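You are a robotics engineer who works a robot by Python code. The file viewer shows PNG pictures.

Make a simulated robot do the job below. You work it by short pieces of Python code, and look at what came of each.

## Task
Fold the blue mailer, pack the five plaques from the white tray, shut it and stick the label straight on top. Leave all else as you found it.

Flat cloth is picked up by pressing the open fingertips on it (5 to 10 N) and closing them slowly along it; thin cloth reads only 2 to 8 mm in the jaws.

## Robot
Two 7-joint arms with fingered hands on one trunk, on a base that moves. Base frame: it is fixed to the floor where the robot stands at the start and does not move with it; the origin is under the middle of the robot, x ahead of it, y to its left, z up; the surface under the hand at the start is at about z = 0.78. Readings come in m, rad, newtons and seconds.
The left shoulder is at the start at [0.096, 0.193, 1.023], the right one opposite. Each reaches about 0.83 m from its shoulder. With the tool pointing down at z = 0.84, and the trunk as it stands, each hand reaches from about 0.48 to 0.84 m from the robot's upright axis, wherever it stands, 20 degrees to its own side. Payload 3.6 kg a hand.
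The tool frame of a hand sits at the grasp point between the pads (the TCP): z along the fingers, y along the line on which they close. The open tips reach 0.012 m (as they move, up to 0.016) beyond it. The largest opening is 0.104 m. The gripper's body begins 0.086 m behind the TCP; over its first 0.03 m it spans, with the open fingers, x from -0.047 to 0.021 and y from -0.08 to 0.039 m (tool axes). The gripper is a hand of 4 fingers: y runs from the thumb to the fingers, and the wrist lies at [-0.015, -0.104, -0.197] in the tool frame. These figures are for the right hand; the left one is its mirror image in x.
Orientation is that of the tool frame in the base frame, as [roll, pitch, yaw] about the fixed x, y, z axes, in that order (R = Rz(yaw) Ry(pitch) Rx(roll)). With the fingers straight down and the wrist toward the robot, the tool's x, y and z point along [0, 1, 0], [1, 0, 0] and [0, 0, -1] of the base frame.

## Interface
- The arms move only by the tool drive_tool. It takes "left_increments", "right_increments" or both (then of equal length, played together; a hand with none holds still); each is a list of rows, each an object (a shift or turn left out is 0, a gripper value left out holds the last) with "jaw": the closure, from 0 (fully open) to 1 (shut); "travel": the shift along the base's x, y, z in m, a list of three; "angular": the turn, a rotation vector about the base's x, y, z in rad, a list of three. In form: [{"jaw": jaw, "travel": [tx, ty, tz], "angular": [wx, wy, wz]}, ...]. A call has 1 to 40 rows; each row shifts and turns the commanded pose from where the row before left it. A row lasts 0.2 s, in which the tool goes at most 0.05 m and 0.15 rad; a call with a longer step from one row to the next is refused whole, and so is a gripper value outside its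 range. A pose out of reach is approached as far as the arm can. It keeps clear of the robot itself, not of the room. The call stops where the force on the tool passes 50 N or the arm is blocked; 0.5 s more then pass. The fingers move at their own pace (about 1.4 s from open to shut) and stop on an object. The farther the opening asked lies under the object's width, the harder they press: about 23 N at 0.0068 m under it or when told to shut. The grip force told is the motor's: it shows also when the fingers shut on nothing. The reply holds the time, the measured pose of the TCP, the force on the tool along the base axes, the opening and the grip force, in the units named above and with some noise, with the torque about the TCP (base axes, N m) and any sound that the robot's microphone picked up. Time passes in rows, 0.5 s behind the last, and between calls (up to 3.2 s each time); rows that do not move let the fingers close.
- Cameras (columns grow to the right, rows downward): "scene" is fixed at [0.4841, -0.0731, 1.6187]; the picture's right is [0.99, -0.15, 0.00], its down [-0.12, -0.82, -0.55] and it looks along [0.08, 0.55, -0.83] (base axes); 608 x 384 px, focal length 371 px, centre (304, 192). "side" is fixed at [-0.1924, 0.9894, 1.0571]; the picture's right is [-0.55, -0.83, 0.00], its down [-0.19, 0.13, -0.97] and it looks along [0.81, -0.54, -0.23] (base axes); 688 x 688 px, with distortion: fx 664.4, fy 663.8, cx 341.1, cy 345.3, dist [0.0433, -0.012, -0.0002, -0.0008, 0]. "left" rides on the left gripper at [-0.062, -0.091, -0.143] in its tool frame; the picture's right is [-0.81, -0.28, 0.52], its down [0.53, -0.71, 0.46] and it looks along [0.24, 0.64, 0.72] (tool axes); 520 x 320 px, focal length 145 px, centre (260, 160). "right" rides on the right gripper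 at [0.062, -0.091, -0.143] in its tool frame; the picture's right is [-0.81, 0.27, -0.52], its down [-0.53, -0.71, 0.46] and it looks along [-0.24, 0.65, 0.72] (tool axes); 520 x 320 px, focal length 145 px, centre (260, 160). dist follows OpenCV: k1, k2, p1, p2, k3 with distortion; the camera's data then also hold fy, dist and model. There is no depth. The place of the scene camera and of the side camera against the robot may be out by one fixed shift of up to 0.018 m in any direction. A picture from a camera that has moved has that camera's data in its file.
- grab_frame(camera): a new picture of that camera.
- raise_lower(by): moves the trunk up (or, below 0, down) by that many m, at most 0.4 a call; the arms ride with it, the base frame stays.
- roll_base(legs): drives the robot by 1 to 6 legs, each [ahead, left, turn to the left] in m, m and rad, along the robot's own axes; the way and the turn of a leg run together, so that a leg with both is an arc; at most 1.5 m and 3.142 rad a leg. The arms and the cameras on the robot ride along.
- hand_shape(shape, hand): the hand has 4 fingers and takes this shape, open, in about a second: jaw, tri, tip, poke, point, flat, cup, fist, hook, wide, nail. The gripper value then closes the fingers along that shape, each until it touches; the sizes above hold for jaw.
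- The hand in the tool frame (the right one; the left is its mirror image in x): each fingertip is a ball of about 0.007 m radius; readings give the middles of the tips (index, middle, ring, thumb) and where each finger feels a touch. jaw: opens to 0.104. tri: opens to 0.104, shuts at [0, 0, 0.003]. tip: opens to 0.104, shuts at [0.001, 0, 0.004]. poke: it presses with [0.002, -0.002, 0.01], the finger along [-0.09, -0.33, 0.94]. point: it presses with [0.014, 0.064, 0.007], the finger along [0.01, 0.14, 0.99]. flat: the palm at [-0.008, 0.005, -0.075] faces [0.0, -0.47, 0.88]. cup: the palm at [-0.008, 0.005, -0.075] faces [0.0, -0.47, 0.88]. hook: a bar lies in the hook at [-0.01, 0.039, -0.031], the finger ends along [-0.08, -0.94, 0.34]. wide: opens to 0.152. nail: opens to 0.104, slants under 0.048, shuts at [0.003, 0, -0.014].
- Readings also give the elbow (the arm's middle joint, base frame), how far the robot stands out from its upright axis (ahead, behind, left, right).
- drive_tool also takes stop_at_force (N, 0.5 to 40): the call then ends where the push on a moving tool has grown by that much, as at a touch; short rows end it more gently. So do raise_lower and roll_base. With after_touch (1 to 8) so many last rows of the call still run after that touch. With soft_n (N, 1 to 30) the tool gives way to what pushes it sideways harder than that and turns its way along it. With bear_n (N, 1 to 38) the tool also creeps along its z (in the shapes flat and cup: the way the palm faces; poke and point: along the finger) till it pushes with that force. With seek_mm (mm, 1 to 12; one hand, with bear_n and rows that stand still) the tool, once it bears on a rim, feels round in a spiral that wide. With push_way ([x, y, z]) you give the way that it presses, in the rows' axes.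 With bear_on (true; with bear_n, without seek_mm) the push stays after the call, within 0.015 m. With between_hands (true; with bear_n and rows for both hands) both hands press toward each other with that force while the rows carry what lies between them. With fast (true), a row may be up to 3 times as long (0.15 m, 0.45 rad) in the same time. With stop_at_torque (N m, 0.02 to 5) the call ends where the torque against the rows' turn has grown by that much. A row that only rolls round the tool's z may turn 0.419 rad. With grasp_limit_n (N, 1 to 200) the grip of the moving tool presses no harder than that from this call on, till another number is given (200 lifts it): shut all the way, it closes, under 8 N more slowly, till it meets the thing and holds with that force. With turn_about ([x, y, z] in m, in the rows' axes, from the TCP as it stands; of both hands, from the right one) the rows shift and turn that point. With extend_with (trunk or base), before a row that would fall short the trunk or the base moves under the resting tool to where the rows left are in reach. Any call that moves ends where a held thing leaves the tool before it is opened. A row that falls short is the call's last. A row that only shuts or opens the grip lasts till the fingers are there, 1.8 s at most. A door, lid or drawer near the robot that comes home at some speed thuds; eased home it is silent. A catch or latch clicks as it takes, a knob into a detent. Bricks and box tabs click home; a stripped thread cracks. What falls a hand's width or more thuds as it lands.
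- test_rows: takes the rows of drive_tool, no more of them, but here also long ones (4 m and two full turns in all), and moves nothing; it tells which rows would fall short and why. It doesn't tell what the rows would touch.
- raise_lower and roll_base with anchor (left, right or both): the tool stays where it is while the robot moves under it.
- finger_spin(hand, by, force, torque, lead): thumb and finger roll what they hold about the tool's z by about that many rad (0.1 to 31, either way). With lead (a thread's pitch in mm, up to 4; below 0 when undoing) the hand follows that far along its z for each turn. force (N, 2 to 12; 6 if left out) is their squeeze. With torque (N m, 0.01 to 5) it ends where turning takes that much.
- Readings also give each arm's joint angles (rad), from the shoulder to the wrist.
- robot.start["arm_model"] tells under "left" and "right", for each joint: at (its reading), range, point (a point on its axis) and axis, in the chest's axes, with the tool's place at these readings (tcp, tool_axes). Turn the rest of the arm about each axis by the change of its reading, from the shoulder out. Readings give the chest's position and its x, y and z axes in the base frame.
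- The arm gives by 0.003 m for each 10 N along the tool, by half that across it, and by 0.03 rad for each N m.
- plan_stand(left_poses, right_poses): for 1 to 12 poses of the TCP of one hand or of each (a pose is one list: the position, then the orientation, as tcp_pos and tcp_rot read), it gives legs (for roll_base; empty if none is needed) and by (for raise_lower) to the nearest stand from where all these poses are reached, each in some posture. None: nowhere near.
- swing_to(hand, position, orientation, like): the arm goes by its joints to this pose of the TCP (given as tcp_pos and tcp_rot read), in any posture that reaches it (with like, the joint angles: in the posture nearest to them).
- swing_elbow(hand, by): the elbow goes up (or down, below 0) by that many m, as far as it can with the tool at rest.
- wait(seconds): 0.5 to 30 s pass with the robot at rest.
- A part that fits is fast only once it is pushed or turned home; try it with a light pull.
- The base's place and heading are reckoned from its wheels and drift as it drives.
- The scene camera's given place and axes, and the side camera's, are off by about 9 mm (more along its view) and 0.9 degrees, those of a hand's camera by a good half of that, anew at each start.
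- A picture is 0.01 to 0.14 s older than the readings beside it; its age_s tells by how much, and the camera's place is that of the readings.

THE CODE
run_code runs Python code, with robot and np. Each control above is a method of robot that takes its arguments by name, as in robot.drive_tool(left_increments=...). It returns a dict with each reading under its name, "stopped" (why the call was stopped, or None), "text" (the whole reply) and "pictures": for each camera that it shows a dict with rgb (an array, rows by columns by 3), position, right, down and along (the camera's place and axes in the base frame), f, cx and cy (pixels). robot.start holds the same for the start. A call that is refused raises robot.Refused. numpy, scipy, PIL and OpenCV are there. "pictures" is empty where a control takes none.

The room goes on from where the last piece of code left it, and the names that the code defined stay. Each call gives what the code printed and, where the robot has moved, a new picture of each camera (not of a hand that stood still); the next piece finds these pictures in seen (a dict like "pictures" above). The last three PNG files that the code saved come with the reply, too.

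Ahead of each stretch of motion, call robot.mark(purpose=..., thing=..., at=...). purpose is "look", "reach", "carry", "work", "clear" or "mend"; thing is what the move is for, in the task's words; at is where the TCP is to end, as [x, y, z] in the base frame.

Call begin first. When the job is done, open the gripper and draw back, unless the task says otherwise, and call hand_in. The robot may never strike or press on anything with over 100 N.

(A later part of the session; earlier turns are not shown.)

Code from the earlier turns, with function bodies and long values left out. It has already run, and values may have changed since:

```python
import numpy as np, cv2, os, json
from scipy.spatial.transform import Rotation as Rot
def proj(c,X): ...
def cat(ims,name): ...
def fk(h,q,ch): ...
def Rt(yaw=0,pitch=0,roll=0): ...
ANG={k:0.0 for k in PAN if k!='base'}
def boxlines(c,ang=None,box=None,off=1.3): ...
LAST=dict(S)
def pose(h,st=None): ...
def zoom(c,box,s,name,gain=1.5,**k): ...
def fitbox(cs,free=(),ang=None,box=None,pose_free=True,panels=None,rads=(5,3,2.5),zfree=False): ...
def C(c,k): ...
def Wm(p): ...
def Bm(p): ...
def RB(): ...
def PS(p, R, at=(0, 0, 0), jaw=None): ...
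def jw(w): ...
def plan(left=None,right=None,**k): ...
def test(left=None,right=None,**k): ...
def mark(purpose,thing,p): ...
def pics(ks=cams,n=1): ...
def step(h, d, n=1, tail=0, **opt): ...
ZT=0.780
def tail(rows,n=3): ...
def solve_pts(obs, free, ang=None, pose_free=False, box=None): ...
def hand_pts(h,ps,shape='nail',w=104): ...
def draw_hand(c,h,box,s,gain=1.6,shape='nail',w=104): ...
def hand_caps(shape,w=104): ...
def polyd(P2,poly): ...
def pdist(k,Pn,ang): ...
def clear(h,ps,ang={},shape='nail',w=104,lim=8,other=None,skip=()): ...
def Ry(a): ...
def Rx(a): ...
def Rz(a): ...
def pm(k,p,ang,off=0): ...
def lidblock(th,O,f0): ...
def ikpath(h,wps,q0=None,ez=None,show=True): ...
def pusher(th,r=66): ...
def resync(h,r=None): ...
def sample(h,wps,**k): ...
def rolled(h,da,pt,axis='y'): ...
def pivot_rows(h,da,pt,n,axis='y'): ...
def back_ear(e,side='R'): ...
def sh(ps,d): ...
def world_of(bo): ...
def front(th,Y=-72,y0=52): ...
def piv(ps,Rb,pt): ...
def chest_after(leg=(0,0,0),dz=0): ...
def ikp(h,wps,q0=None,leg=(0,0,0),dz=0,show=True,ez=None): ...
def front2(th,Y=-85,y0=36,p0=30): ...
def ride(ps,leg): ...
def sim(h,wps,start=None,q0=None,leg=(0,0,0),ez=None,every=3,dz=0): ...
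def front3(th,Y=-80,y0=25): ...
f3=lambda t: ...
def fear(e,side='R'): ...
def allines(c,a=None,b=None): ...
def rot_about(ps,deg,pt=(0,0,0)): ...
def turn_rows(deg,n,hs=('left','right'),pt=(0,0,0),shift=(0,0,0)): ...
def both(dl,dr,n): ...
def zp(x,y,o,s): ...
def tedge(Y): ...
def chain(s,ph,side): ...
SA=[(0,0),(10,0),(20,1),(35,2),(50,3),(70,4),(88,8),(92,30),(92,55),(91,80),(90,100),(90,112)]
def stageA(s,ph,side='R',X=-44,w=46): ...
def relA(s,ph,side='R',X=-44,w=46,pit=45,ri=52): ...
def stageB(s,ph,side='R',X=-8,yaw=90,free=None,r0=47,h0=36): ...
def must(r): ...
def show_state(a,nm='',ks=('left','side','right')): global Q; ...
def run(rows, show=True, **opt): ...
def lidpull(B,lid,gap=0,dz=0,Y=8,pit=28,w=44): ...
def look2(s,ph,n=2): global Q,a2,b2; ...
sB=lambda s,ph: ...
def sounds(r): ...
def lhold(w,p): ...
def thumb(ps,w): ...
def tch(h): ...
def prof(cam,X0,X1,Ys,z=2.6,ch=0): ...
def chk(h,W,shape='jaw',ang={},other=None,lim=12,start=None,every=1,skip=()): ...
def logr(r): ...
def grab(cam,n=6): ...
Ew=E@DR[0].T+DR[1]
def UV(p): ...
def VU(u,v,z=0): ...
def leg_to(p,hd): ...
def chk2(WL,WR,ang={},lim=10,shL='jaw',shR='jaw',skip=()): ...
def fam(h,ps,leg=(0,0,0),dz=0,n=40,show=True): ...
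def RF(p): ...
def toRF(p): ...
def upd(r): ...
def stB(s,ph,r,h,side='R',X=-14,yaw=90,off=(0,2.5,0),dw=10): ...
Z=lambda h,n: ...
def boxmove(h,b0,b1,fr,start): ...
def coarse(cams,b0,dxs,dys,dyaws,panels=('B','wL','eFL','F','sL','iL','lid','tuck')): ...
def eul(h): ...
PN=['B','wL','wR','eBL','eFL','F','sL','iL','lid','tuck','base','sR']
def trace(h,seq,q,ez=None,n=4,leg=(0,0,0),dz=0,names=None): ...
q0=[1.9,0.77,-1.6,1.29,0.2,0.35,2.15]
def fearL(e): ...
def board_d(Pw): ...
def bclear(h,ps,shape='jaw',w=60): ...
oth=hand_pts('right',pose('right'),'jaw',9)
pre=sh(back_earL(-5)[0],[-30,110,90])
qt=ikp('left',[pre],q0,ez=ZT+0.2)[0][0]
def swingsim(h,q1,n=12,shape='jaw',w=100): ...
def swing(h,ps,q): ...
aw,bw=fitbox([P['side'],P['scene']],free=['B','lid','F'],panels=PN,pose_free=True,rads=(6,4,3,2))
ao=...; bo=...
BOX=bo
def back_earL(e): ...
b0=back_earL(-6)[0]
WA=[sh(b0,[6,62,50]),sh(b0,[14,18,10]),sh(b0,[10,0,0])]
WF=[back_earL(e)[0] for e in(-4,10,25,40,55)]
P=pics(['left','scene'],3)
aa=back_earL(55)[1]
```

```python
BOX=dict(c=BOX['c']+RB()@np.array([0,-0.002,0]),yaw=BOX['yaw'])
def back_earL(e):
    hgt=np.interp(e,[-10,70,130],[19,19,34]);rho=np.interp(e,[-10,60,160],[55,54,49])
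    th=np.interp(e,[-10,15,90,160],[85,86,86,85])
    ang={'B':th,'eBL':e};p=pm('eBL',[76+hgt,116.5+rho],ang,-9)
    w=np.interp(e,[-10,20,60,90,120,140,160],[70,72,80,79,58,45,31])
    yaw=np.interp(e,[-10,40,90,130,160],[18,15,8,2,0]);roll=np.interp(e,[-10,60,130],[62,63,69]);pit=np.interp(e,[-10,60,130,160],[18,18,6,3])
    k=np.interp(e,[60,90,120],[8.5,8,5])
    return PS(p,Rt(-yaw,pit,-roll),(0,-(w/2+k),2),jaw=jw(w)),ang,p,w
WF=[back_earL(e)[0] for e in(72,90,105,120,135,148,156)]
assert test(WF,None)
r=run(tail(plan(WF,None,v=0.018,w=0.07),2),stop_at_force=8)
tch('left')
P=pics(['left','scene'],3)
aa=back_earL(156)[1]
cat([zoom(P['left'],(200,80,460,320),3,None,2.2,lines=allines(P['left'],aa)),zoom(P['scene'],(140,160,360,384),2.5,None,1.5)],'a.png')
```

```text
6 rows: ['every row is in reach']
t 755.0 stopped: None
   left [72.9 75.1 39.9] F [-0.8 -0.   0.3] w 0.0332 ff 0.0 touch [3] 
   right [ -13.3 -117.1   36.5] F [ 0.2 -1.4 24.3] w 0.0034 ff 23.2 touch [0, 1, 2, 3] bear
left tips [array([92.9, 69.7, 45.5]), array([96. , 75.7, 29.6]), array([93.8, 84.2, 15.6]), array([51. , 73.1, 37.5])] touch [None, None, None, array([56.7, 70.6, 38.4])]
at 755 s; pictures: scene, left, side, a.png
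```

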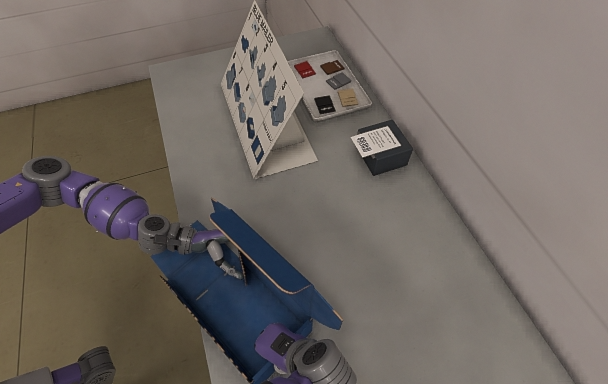

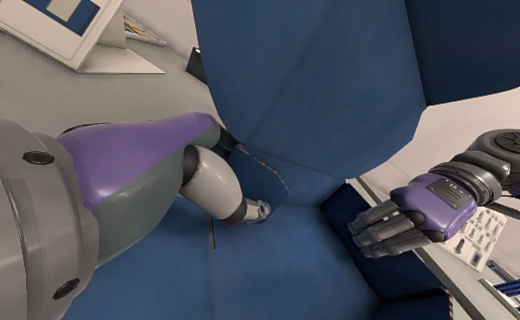

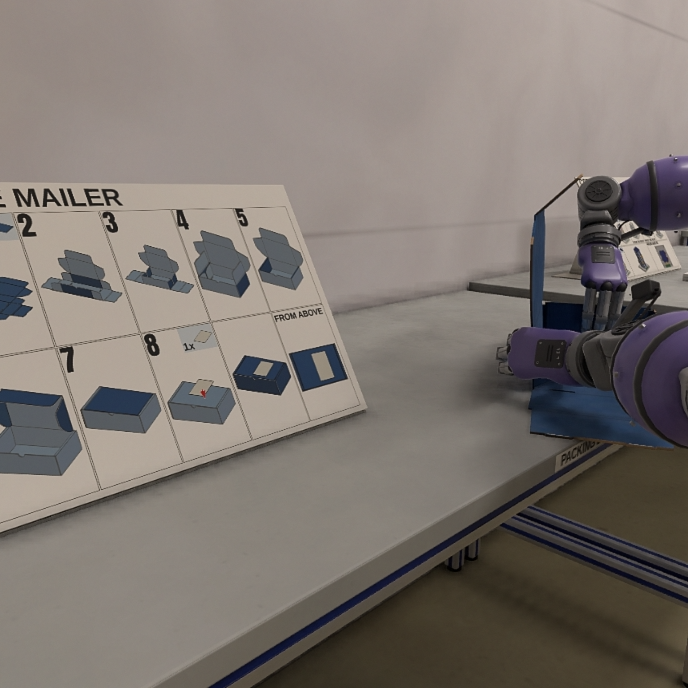

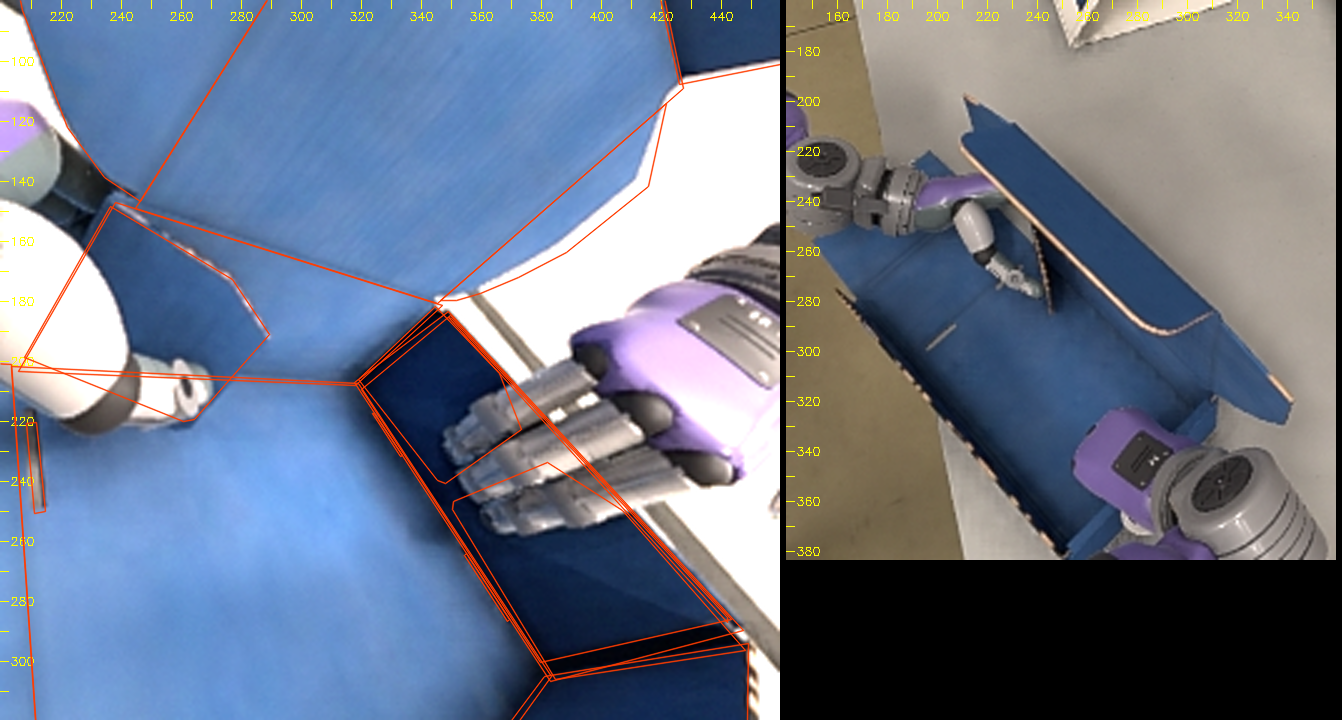

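```python
ANG.update(eBL=87,B=85)
def fearL(e):
    th=np.interp(e,[-10,5,90,150],[86,88,87,86]);hgt=np.interp(e,[-10,70,130],[19,19,24]);rho=np.interp(e,[-10,60,160],[55,54,52])
    ang={'F':th,'eFL':e};p=pm('eFL',[-76-hgt,116.5+rho],ang,-9)
    w=104
    R=Rt(-np.interp(e,[-10,40,90,155],[58,58,64,78]),np.interp(e,[-10,90,155],[42,45,46]))
    return PS(p,R,(0,-59,2),jaw=jw(w)),ang,p,w
WB=[back_earL(e)[0] for e in(135,110,88,72)]
f0=fearL(-3)[0]
e72=back_earL(72)[0]
WT=[sh(e72,[0,55,14]),PS([30,235,95],Rt(-32,24,-40),jaw=jw(96)),PS([-55,205,125],Rt(-54,36,-10),jaw=0.0),sh(f0,[-18,10,45]),sh(f0,[-12,2,4])]
oth=hand_pts('right',pose('right'),'jaw',9)
chk('left',WT,lim=8,start=e72[:2],other=oth)
print([bclear('left',w,'jaw',90) for w in WT])
WF=[fearL(e)[0] for e in(-2,10,25,40,55,72,90,105,120,135,148,156)]
for e in(-3,45,90,120,156):
    ps,ang,p,w=fearL(e);print(e,p.round(),clear('left',ps,ang,'jaw',w,lim=6,other=oth))
print(test(WB+WT,None),test(WB+WT+WF,None))
```

```text
['f-board 129', 'f-board 191', 'f-board 304', 'f-board 349', 'f-board 334']
-3 [-89. 171.  20.] ['th-eFL 0']
45 [-45. 161.  22.] ['th-eFL 0']
90 [-24. 126.  25.] ['th-eFL 0']
120 [-27.  98.  27.] ['th-eFL 0']
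156 [-48.  73.  27.] ['th-eFL 0']
21 rows: ['left hand would fall short: row 16 (row 16: joint 1, 3 at its end (1 is at the shoulder); short by 0.021 m and 0.105 rad; another posture of the arm reaches the last pose; with extend_with the robot looks for a place from which the rows are in reach)']
27 rows: ['left hand would fall short: row 18 (row 18: joint 4 at its end (1 is at the shoulder); short by 0.011 m and 0.017 rad; another posture of the arm reaches the last pose; with extend_with the robot looks for a place from which the rows are in reach)']
False False
at 755 s; pictures: scene, side
```

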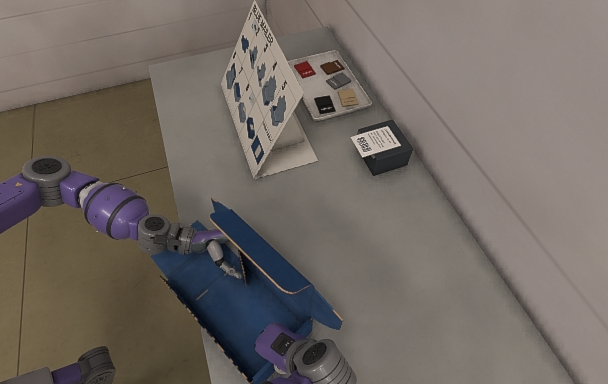

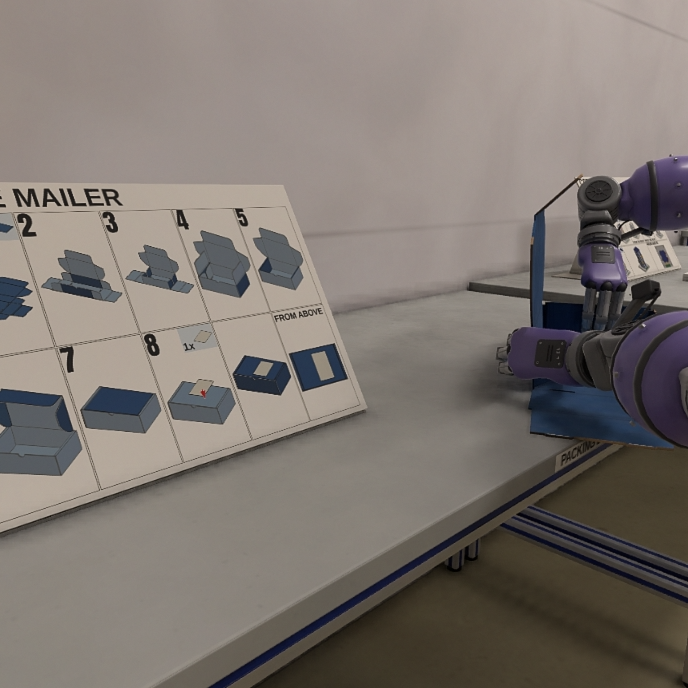

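```python
def fearL(e):
    th=np.interp(e,[-10,5,90,150],[86,88,87,86]);hgt=np.interp(e,[-10,70,130],[19,19,24]);rho=np.interp(e,[-10,60,160],[55,54,52])
    ang={'F':th,'eFL':e};p=pm('eFL',[-76-hgt,116.5+rho],ang,-9)
    R=Rt(-np.interp(e,[-10,40,90,155],[70,66,68,78]),np.interp(e,[-10,90,155],[44,45,46]))
    return PS(p,R,(0,-59,2),jaw=0.0),ang,p,104
f0=fearL(-3)[0]
WT=[sh(e72,[0,55,14]),PS([35,228,80],Rt(-45,28,-35),jaw=jw(96)),PS([-35,200,85],Rt(-68,40,-8),jaw=0.0),sh(f0,[-16,40,10]),sh(f0,[-12,2,2])]
chk('left',WT,lim=8,start=e72[:2],other=oth)
WF=[fearL(e)[0] for e in(-2,10,25,40,55,72,90,105,120,135,148,156)]
for e in(-3,20,45,90,120,156):
    ps,ang,p,w=fearL(e);print(e,p.round(),clear('left',ps,ang,'jaw',w,lim=8,other=oth))
print(test(WB+WT,None),test(WB+WT+WF,None))
trace('left',WB+WT+WF[::2],LAST['left_joint angles'],ez=ZT+0.19);
```

```text
-3 [-89. 171.  20.] ['th-eFL 0']
20 [-67. 171.  21.] ['th-eFL 0']
45 [-45. 161.  22.] ['th-eFL 0']
90 [-24. 126.  25.] ['th-eFL 0']
120 [-27.  98.  27.] ['th-eFL 0']
156 [-48.  73.  27.] ['th-eFL 0']
22 rows: ['every row is in reach']
28 rows: ['every row is in reach']
True True
 0 [66. 88. 42.] [ 1.91  0.79 -1.7   1.84 -0.32 -0.45  2.97] err 0 elb [-121.  546.  172.] d 0.410
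 1 [ 65. 106.  41.] [ 1.88  0.84 -1.67  1.84 -0.43 -0.36  2.97] err 0 elb [-130.  562.  170.] d 0.410
 2 [ 71. 122.  40.] [ 1.82  0.88 -1.59  1.8  -0.55 -0.24  2.97] err 0 elb [-140.  574.  163.] d 0.419
 3 [ 75. 135.  38.] [ 1.74  0.91 -1.49  1.78 -0.65 -0.16  2.97] err 0 elb [-149.  581.  152.] d 0.424
 4 [ 75. 190.  52.] [ 1.63  1.05 -1.33  1.83 -0.67 -0.03  2.97] err 0 elb [-179.  619.  155.] d 0.413
 5 [ 35. 228.  80.] [ 1.76  1.17 -1.27  1.84 -0.79  0.44  2.65] err 0 elb [-191.  642.  190.] d 0.410
 6 [-35. 200.  85.] [ 1.67  1.24 -1.25  2.18 -1.13  0.21  2.55] err 0 elb [-211.  658.  190.] d 0.331
 7 [-90. 172.  72.] [ 0.74  0.76 -0.29  2.42 -2.05  0.67  2.97] err 2 elb [-291.  598.   18.] d 0.266
 8 [-86. 134.  64.] [ 0.8   0.58 -0.36  2.37 -2.19  0.77  2.97] err 0 elb [-284.  548.  -13.] d 0.280
 9 [-73. 133.  62.] [ 0.85  0.6  -0.39  2.32 -2.17  0.73  2.97] err 0 elb [-272.  551.   -6.] d 0.293
10 [-46. 132.  64.] [ 0.9   0.59 -0.4   2.25 -2.17  0.72  2.97] err 0 elb [-261.  544.   -4.] d 0.311
11 [-22. 118.  65.] [ 0.98  0.56 -0.45  2.16 -2.17  0.7   2.97] err 0 elb [-241.  530.    1.] d 0.334
12 [-9. 88. 68.] [ 1.09  0.51 -0.54  2.07 -2.18  0.68  2.97] err 0 elb [-218.  509.    7.] d 0.358
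13 [-15.  60.  71.] [ 1.22  0.54 -0.69  2.   -2.1   0.59  2.97] err 0 elb [-191.  506.   28.] d 0.374
14 [-33.  38.  71.] [ 1.31  0.56 -0.82  1.97 -2.04  0.51  2.97] err 0 elb [-174.  504.   43.] d 0.380
at 755 s; pictures: scene, side
```

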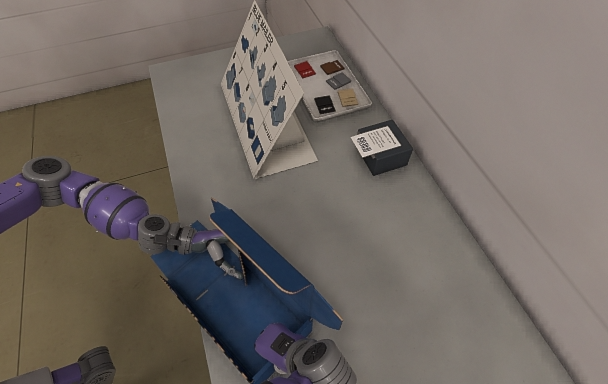

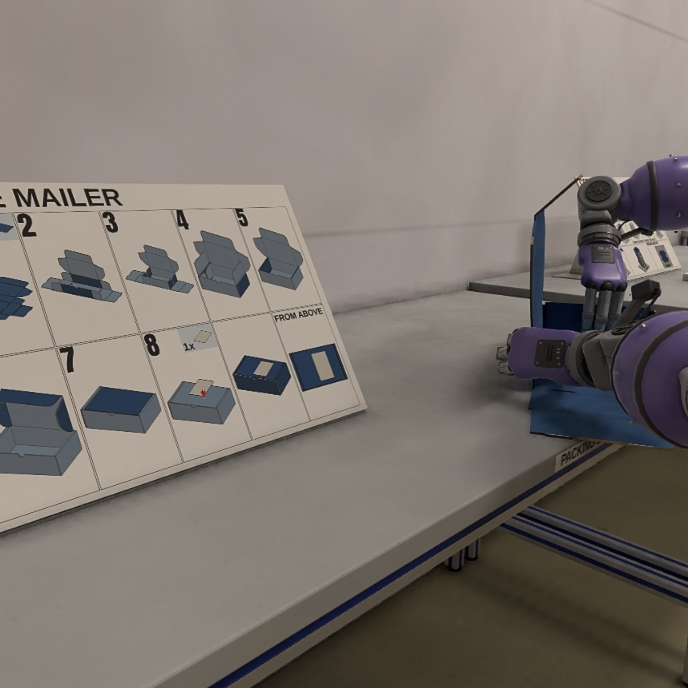

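```python
mark('clear','left back ear',WB[-1])
r=must(run(plan(WB,None,v=0.025,w=0.09),show=False))
mark('reach','left front ear',f0)
r=must(run(plan(WT,None)))
print(LAST['left_joint angles'],Bm(LAST['left_elbow']))
P=pics(['left','scene','right'],3)
ao,bo=fitbox([P['left']],free=['B','F','eBL','eFL'],panels=['B','eBL','eFL','F','sL','base','sR'],pose_free=True,rads=(6,4,3,2))
cat([zoom(P['left'],(120,40,460,320),3,None,2.0,lines=allines(P['left'],ao,bo))],'a.png')
```

```text
t 760.9 stopped: None
   left [-86.3 133.   63.1] F [0.8 0.5 0.1] w 0.0983 ff 0.0 touch [] 
   right [ -12.7 -115.    35.8] F [ 1.  -1.8 24.1] w 0.0034 ff 23.0 touch [0, 1, 2, 3] bear
[2.236, 1.012, -2.073, 2.37, -0.66, -0.48, 1.998] [-150.1052107   606.59666192  237.67075092]
fit n [42] rms 0.86 dxy,yaw,z [ 36.52 -32.53   3.02   0.  ] {'B': np.float64(85.0), 'F': np.float64(101.0), 'eBL': np.float64(87.0), 'eFL': np.float64(-117.2)}
at 761 s; pictures: scene, left, side, a.png
```

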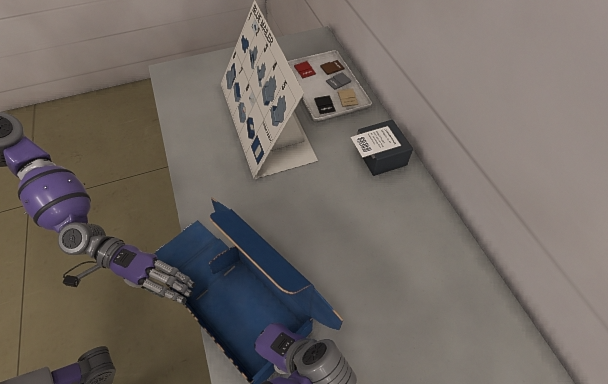

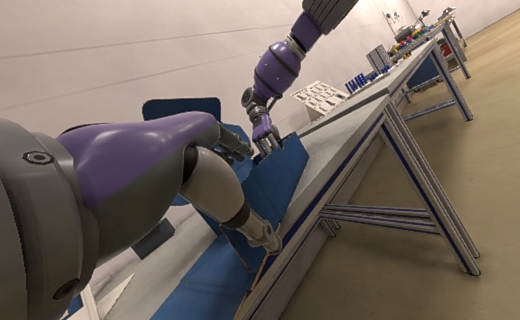

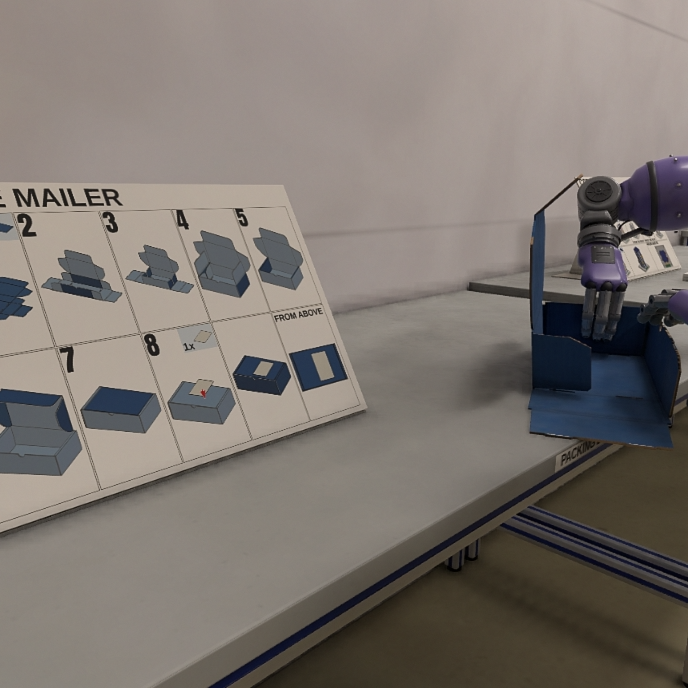

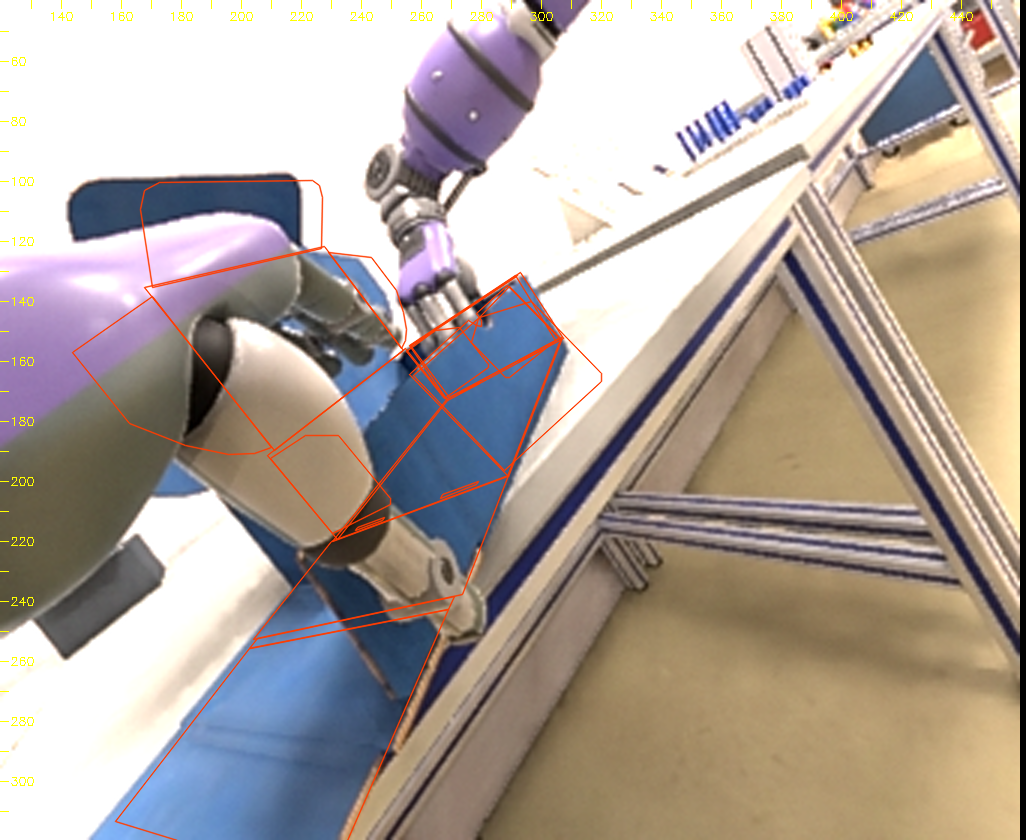

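```python
mark('work','left front ear',WF[-1])
r=run(plan(WF[:5],None,v=0.018,w=0.07));tch('left')
c=C(grab('left',2),'left');A1=zoom(c,(160,100,400,320),2.5,None,2.0,lines=allines(c,fearL(55)[1]))
assert not r['stopped'] and r['left_touch'][3] is not None and np.linalg.norm(r['left_force'])<5
r=run(tail(plan(WF[5:],None,v=0.018,w=0.07),2),stop_at_force=8);tch('left')
c=C(grab('left',3),'left');A2=zoom(c,(160,100,400,320),2.5,None,2.0,lines=allines(c,fearL(156)[1]))
cat([A1,A2],'a.png')
```

```text
t 762.6 stopped: None
   left [-19.7 115.8  64.7] F [-2.1  0.9 -1.3] w 0.101 ff 0.1 touch [3] 
   right [ -12.5 -114.9   35.6] F [-2.8 -1.2 25.9] w 0.0034 ff 22.3 touch [0, 1, 2, 3] bear
left tips [array([ -8.2,  74.3, 102.8]), array([  7.8,  78.6, 103.4]), array([ 22.7,  87.9, 106.8]), array([-35.7, 155.2,  22. ])] touch [None, None, None, array([-31.4, 149. ,  21.5])]
t 767.1 stopped: None
   left [-38.4  32.1  71.2] F [1.1 0.7 0.4] w 0.1009 ff 0.0 touch [3] 
   right [ -12.5 -115.2   35.6] F [-2.3 -1.  25.9] w 0.0034 ff 23.1 touch [0, 1, 2, 3] bear
left tips [array([-35.6,  -9.8, 110.4]), array([-19.2,  -8.8, 111.1]), array([ -2.7,  -2.5, 114.6]), array([-47.1,  76.7,  25.7])] touch [None, None, None, array([-65.2,  89.8,  77.2])]
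at 767 s; pictures: scene, left, side, a.png
```

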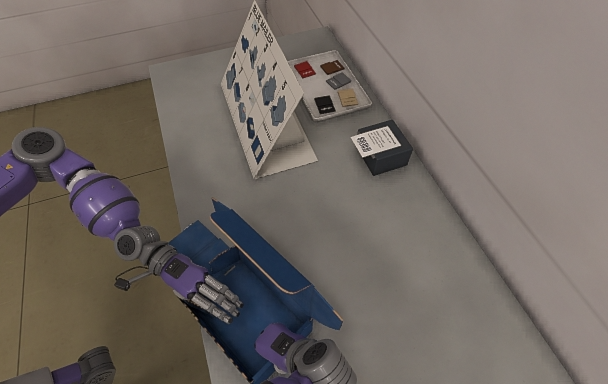

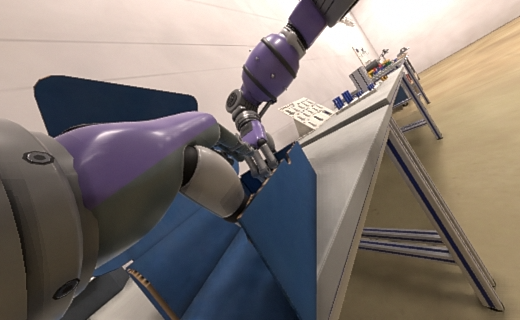

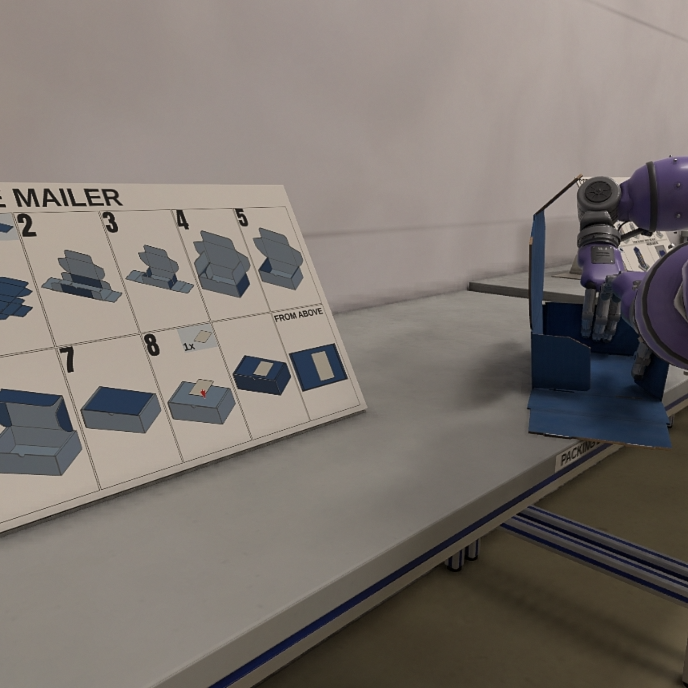

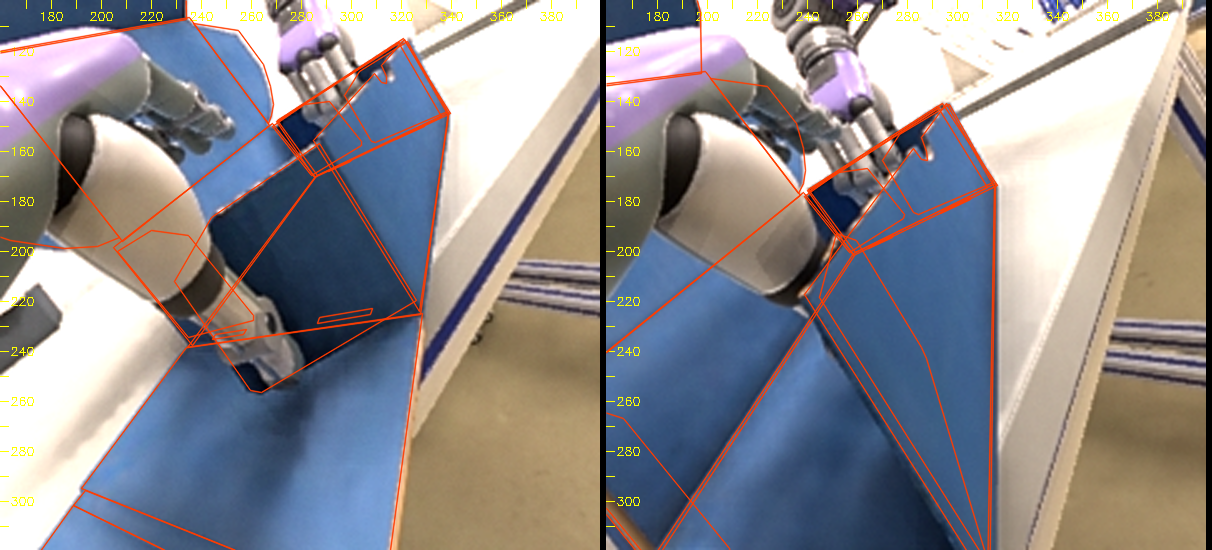

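```python
WB=[fearL(e)[0] for e in(135,110,88,70)]
assert test(WB,None)
mark('clear','left front ear',WB[-1])
r=must(run(plan(WB,None,v=0.025,w=0.09)))
ANG.update(eFL=84,eBL=88)
P=pics(['left','scene','side'],3)
aw,bw2=fitbox([P['side'],P['scene']],free=['B','lid','F','eBL'],panels=PN,pose_free=True,rads=(6,4,3,2))
zoom(P['left'],(160,80,420,320),4,'a.png',2.0,lines=allines(P['left']))
a0=stageA(0,0,'L')[0]
WL=[sh(WB[-1],[-4,50,8]),sh(a0,[0,25,62]),sh(a0,[0,44,16]),sh(a0,[0,36,0])]
RH=Rt(88,0);HP=[-14,-38]
p0=pose('right')
WR=[(*sh(p0,[0,0,3])[:2],jw(26)),PS([-14,-117,100],Rt(92,0)),PS([-32,-90,112],Rt(90,0),jaw=jw(46)),PS([-40,-44,100],RH,jaw=jw(62)),PS([-28,-39,58],RH,jaw=jw(68)),PS([*HP,24],RH)]
resync('right')
chk2(WL,WR,lim=6)
SAp=[stageA(s,ph,'L')[0] for s,ph in SA]
print(test(WL+SAp,None),test(WL,WR))
oth=hand_pts('right',PS([*HP,14],RH),'jaw',68)
for s,ph in SA:
    ps,ang,p,w=stageA(s,ph,'L');print(s,ph,p.round(),clear('left',ps,ang,'jaw',w,lim=6,other=oth),clear('right',PS([*HP,14],RH),ang,'jaw',68,lim=12,skip=('base',)))
```

```text
3 rows: ['every row is in reach']
t 768.7 stopped: None
   left [-13.5 106.6  67. ] F [-0.2 -0.6 -0.6] w 0.0981 ff 0.0 touch [] 
   right [ -12.5 -115.2   35.5] F [-1.8 -1.1 25.7] w 0.0034 ff 22.6 touch [0, 1, 2, 3] bear
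fit n [67, 138] rms 0.87 dxy,yaw,z [1.16 2.04 0.49 0.  ] {'B': np.float64(85.5), 'lid': np.float64(1.3), 'F': np.float64(86.1), 'eBL': np.float64(78.2)}
0 L [-14. 106.  66.] [] R [ -12. -115.   28.] ['th-eFR -3', 'f-eFR -1', 'f-eBR 3', 'th-sR -6', 'f-sR 2', 'th-iR -0', 'f-iR -4']
1 L [-15. 123.  69.] [] R [ -12. -115.   29.] ['th-eFR 1', 'f-eFR 4', 'th-sR -2', 'th-iR 4', 'f-iR 1']
2 L [-16. 144.  73.] [] R [ -12. -115.   34.] ['th-sR 3', 'f-iR 6']
10 L [-44. 293.  18.] ['th-table -14'] R [-22. -38.  42.] []
11 L [-44. 285.   2.] ['th-table -29'] R [-14. -38.  24.] []
23 rows: ['every row is in reach']
11 rows: ['every row is in reach']
True True
0 0 [-44. 267. -23.] ['th-iL -0', 'th-table -29'] ['f-table 4']
10 0 [-44. 267.   6.] ['th-iL 1', 'th-table -1'] ['f-table 4']
20 1 [-44. 261.  35.] ['th-iL 2'] ['f-table 4']
35 2 [-44. 242.  75.] ['th-iL 2'] ['f-table 4']
50 3 [-44. 215. 106.] ['th-iL -0'] ['f-table 4']
70 4 [-44. 172. 133.] ['th-iL -0'] ['f-table 4']
88 8 [-44. 125. 142.] ['th-iL 0'] ['f-table 4']
92 30 [-44.  93. 137.] ['th-iL 0'] ['f-table 4']
92 55 [-44.  72. 123.] ['th-iL 1'] ['f-table 4']
91 80 [-44.  61. 102.] ['th-iL 1', 'f-other palm 22'] ['f-table 4']
90 100 [-44.  59.  83.] ['th-iL 1', 'f-other palm 3'] ['f-table 4']
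90 112 [-44.  60.  71.] ['th-iL 1', 'f-other palm -4'] ['f-table 4']
at 769 s; pictures: scene, left, side, a.png
```

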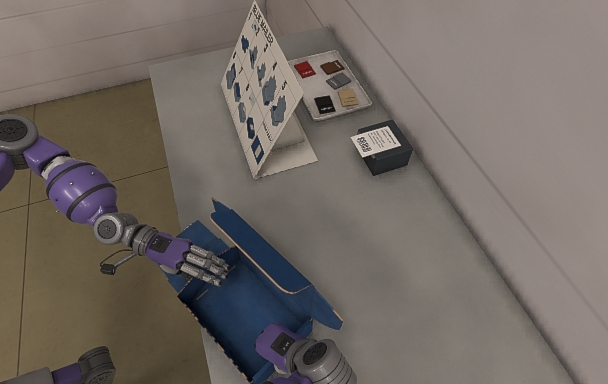

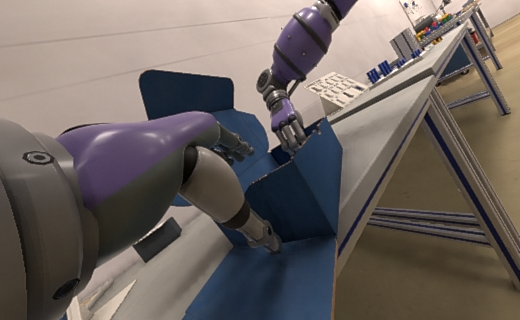

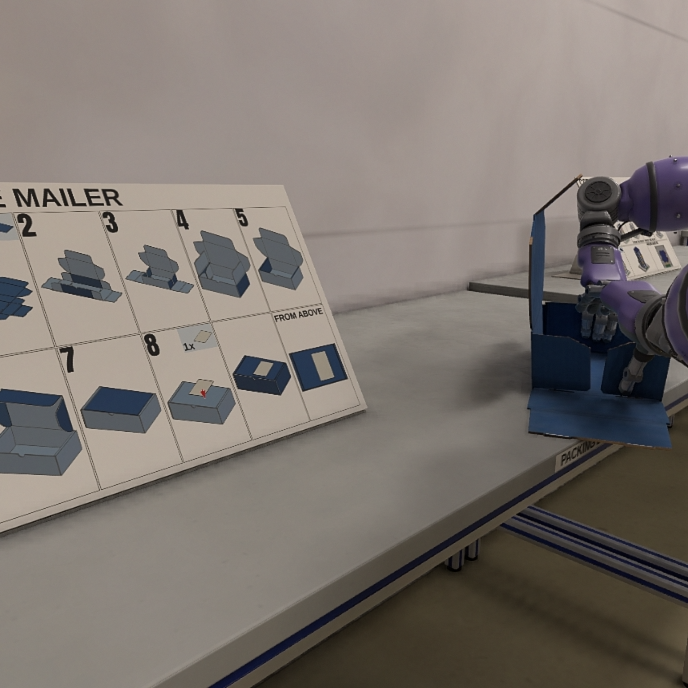

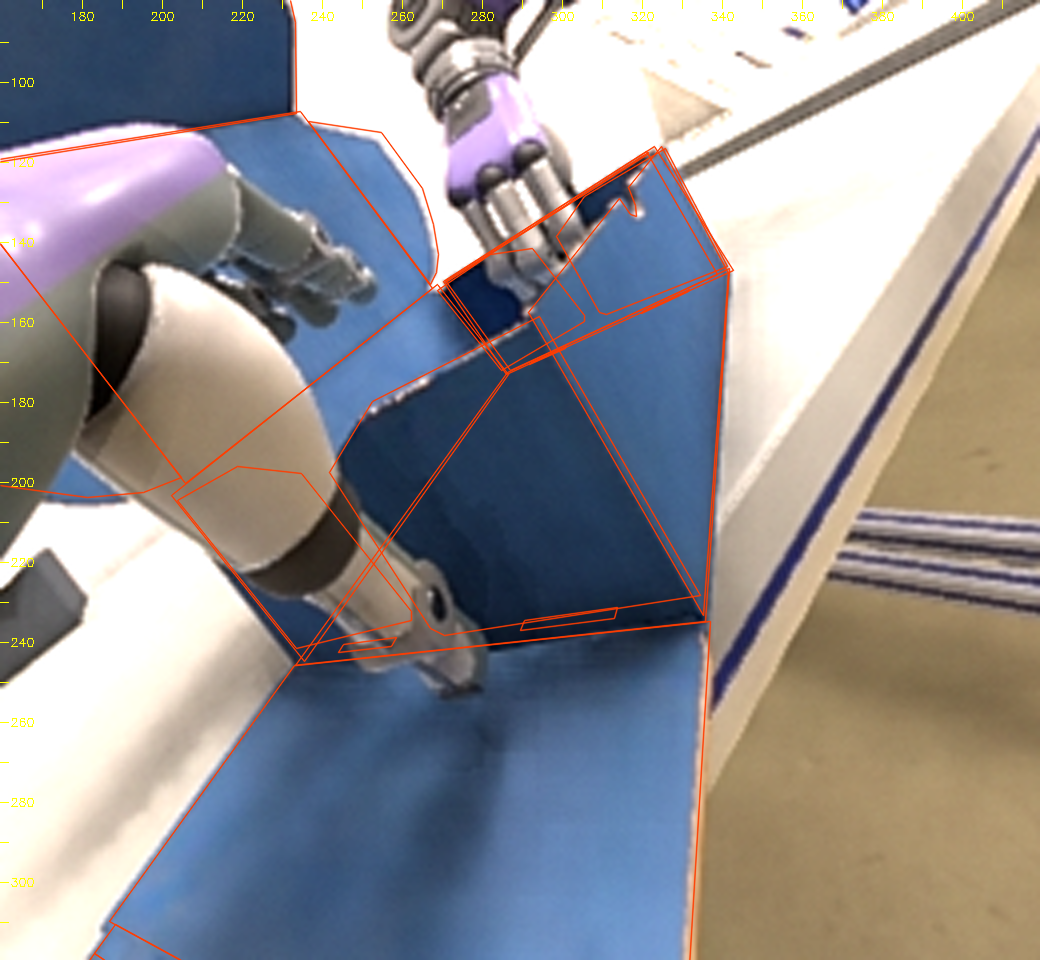

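```python
ANG.update(eFL=80,eBL=84)
HP=[-10,-43]
oth=hand_pts('right',PS([*HP,14],RH),'jaw',62)
for s,ph,w in((92,55,40),(91,80,34),(90,100,28),(90,108,26)):
    ps,ang,p,w=stageA(s,ph,'L',w=w);print(s,ph,p.round(),clear('left',ps,ang,'jaw',w,lim=6,other=oth))
WR=[(*sh(p0,[0,0,3])[:2],jw(26)),PS([-14,-117,100],Rt(92,0)),PS([-32,-90,112],Rt(90,0),jaw=jw(46)),PS([-40,-46,100],RH,jaw=jw(60)),PS([-26,-43,58],RH,jaw=jw(62)),PS([*HP,24],RH)]
chk('right',WR[1:],lim=8,start=WR[0][:2])
r=run({'right_increments':[dict(travel=[0,0,0.004])]+[dict(travel=[0,0,0.003],jaw=jw(26))]+[dict(travel=[0,0,0])]*2},show=True)
resync('right')
WL=WL[:2]+[sh(a0,[0,44,30])]
assert test(WL,WR[1:])
mark('reach','left side panel',a0)
r=must(run(plan(WL,WR[1:])))
r=step('right',[0,0,-14],6,stop_at_force=4)
r=run(Z('right',6),bear_n=24,bear_on=True)
tch('right')
P=pics(['left','scene'],3)
ao,bo=fitbox([P['left']],free=['F','eFL'],panels=['eFL','F','sL','iL'],pose_free=True,rads=(4,3,2))
zoom(P['left'],(100,60,420,320),3.5,'a.png',2.0,lines=allines(P['left'])+[proj(P['left'],Ew[8:26])])
```

```text
92 55 [-44.  72. 123.] ['th-iL 1']
91 80 [-44.  61. 102.] ['th-iL 1', 'f-other palm 26']
90 100 [-44.  59.  83.] ['th-iL 1', 'f-other palm 16']
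90 108 [-44.  60.  75.] ['th-iL 1', 'f-other palm 16']
   0 [ -12. -115.   38.] ['th-eFR -3', 'f-eFR -1', 'f-eBR 3', 'th-sR -6', 'f-sR 2', 'th-tR 3', 'th-iR -0', 'f-iR -4']
   1 [ -13. -116.   65.] ['th-eFR -2', 'f-eFR -2', 'f-eBR 1', 'th-sR -5', 'f-sR 1', 'th-tR -2', 'f-tR 1', 'th-iR 1', 'f-iR -5']
   2 [ -14. -117.   91.] ['f-eFR 8', 'th-sR 1', 'f-sR 4', 'th-tR 1', 'f-tR 0', 'th-iR 5', 'f-iR 0']
  !! right off its command by [-0.7 -1.7 -7.6]
t 769.9 stopped: None
   left [-11.7 104.   66.3] F [-0.1  0.1 -0.5] w 0.0981 ff 0.0 touch [] 
   right [ -12.9 -116.8   27.2] F [-0.5  0.5  1.2] w 0.0243 ff 0.0 touch [] 
9 rows: ['every row is in reach']
t 773.2 stopped: None
   left [-44.3 293.7  34.1] F [-0.2 -0.1 -0.2] w 0.0464 ff 0.0 touch [] 
   right [-10.5 -42.3  24.6] F [-0.2 -0.1  0.4] w 0.0603 ff 0.0 touch [] 
  >> ["stopped in row 6 (right hand): the force on the tool changed by as much as was asked; the commanded pose now lies on the row's line, as far along as the tool got"]
t 775.4 stopped: stopped in row 6 (right hand): the force on the tool changed by as much as was asked; the commanded pose now lies on the row's line, as far along as the tool got
   left [-44.9 293.1  33.1] F [-0.   0.3 -0.7] w 0.0464 ff 0.0 touch [] 
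   right [-11.5 -42.9  15.1] F [-0.3 -0.1  2. ] w 0.0608 ff 0.0 touch [1] 
  !! right off its command by [-0.3 -0.1  6.1]
t 777.1 stopped: None
   left [-46.6 293.6  34.3] F [-0.3  0.   0.1] w 0.0464 ff 0.0 touch [] 
   right [ -8.9 -41.   14.7] F [-2.2 -0.3 20.2] w 0.063 ff 0.0 touch [0, 1, 3] bear
right tips [array([-14.2,  -2.7,  10.9]), array([ 2.9, -3. , 10.7]), array([20.2, -4.1, 14.3]), array([ -9.9, -80. ,  11.6])] touch [array([-17.7,  -0.3,   3. ]), array([-0.2, -4. ,  2.5]), None, array([-14.8, -84.5,   2.7])]
fit n [60] rms 0.38 dxy,yaw,z [11.19 -5.05  0.76  0.  ] {'F': np.float64(81.6), 'eFL': np.float64(106.4)}
at 777 s; pictures: scene, right, left, side, a.png
```

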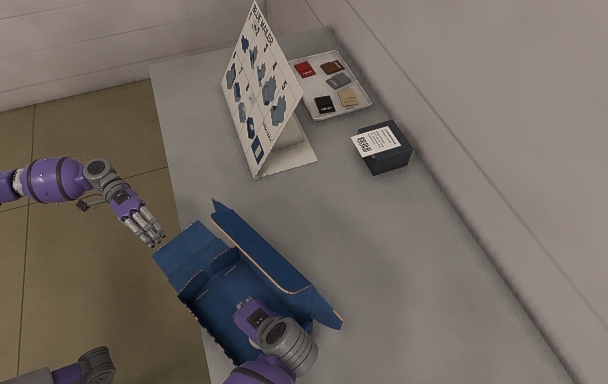

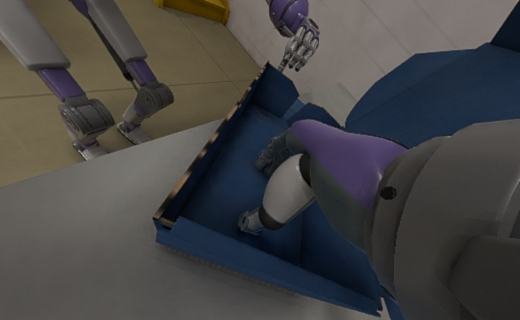

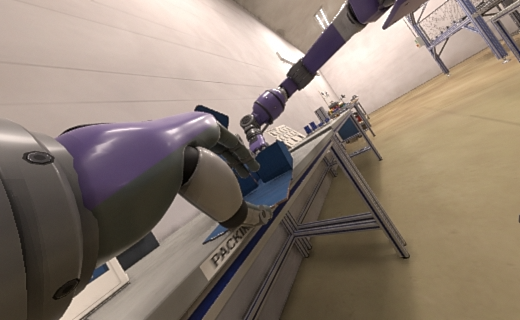

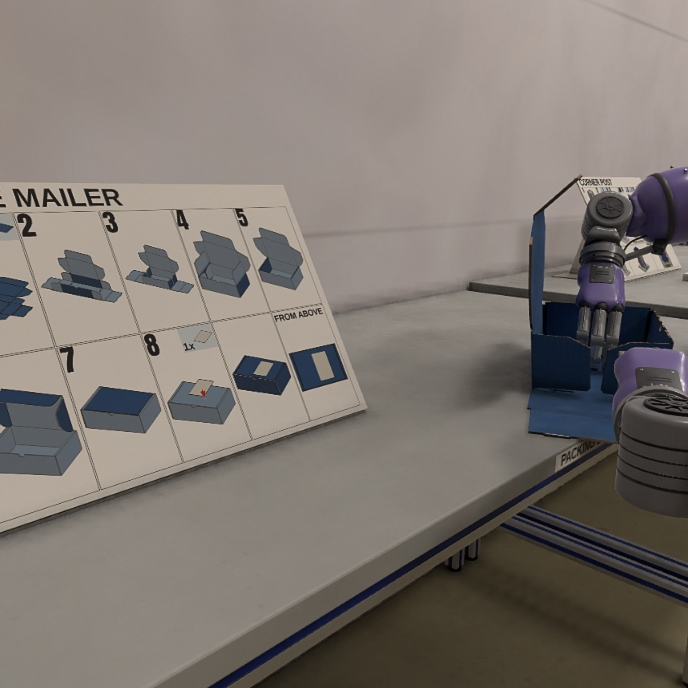

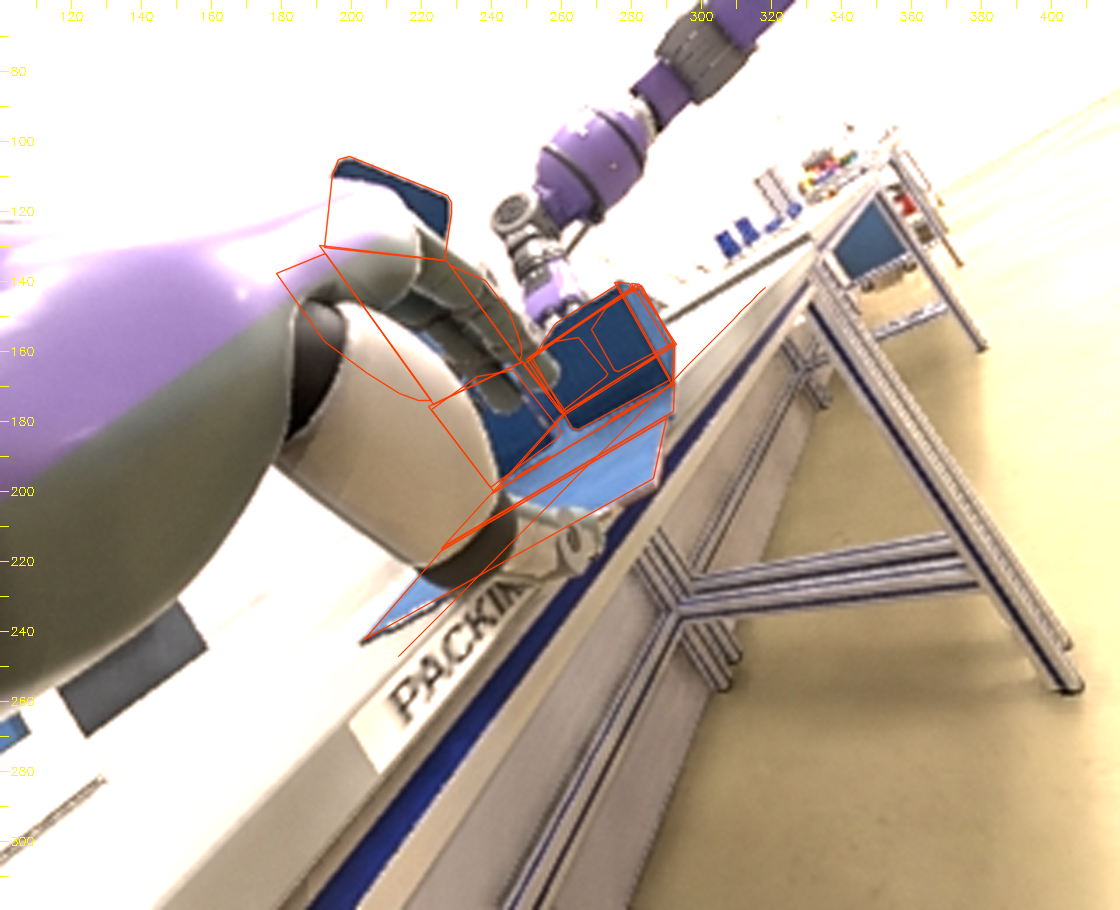

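```python
resync('left')
WA=[sh(a0,[0,38,2]),a0]
W1=[stageA(s,ph,'L')[0] for s,ph in((10,0),(20,1),(35,2),(50,3),(70,4))]
assert test(WA+W1,None)
r=must(run(plan(WA,None),show=False))
mark('work','left side wall',stageA(90,100,'L')[0])
r=run(plan(W1,None,v=0.022,w=0.08));tch('left')
P=pics(['left','scene','right'],3)
aa=chain(70,4,'L')
cat([zoom(P['left'],(140,60,400,320),2.5,None,2.0,lines=allines(P['left'],aa)),zoom(P['scene'],(140,160,360,384),2.5,None,1.5,lines=boxlines(P['scene'],aa,bw2))],'a.png')
```

```text
10 rows: ['every row is in reach']
t 781.6 stopped: None
   left [-42.4 155.1 154.4] F [-0.2  1.5 -0.4] w 0.0462 ff 0.2 touch [3] 
   right [ -9.  -40.9  14.5] F [-2.7 -2.  23.4] w 0.0615 ff 0.0 touch [1, 3] bear
left tips [array([-49.1, 132.2, 173.8]), array([-31.7, 132.7, 174.5]), array([-15.6, 133.8, 176.6]), array([-42.6, 173.9, 129.6])] touch [None, None, None, array([-41.5, 167.3, 130.9])]
at 782 s; pictures: scene, left, side, a.png
```

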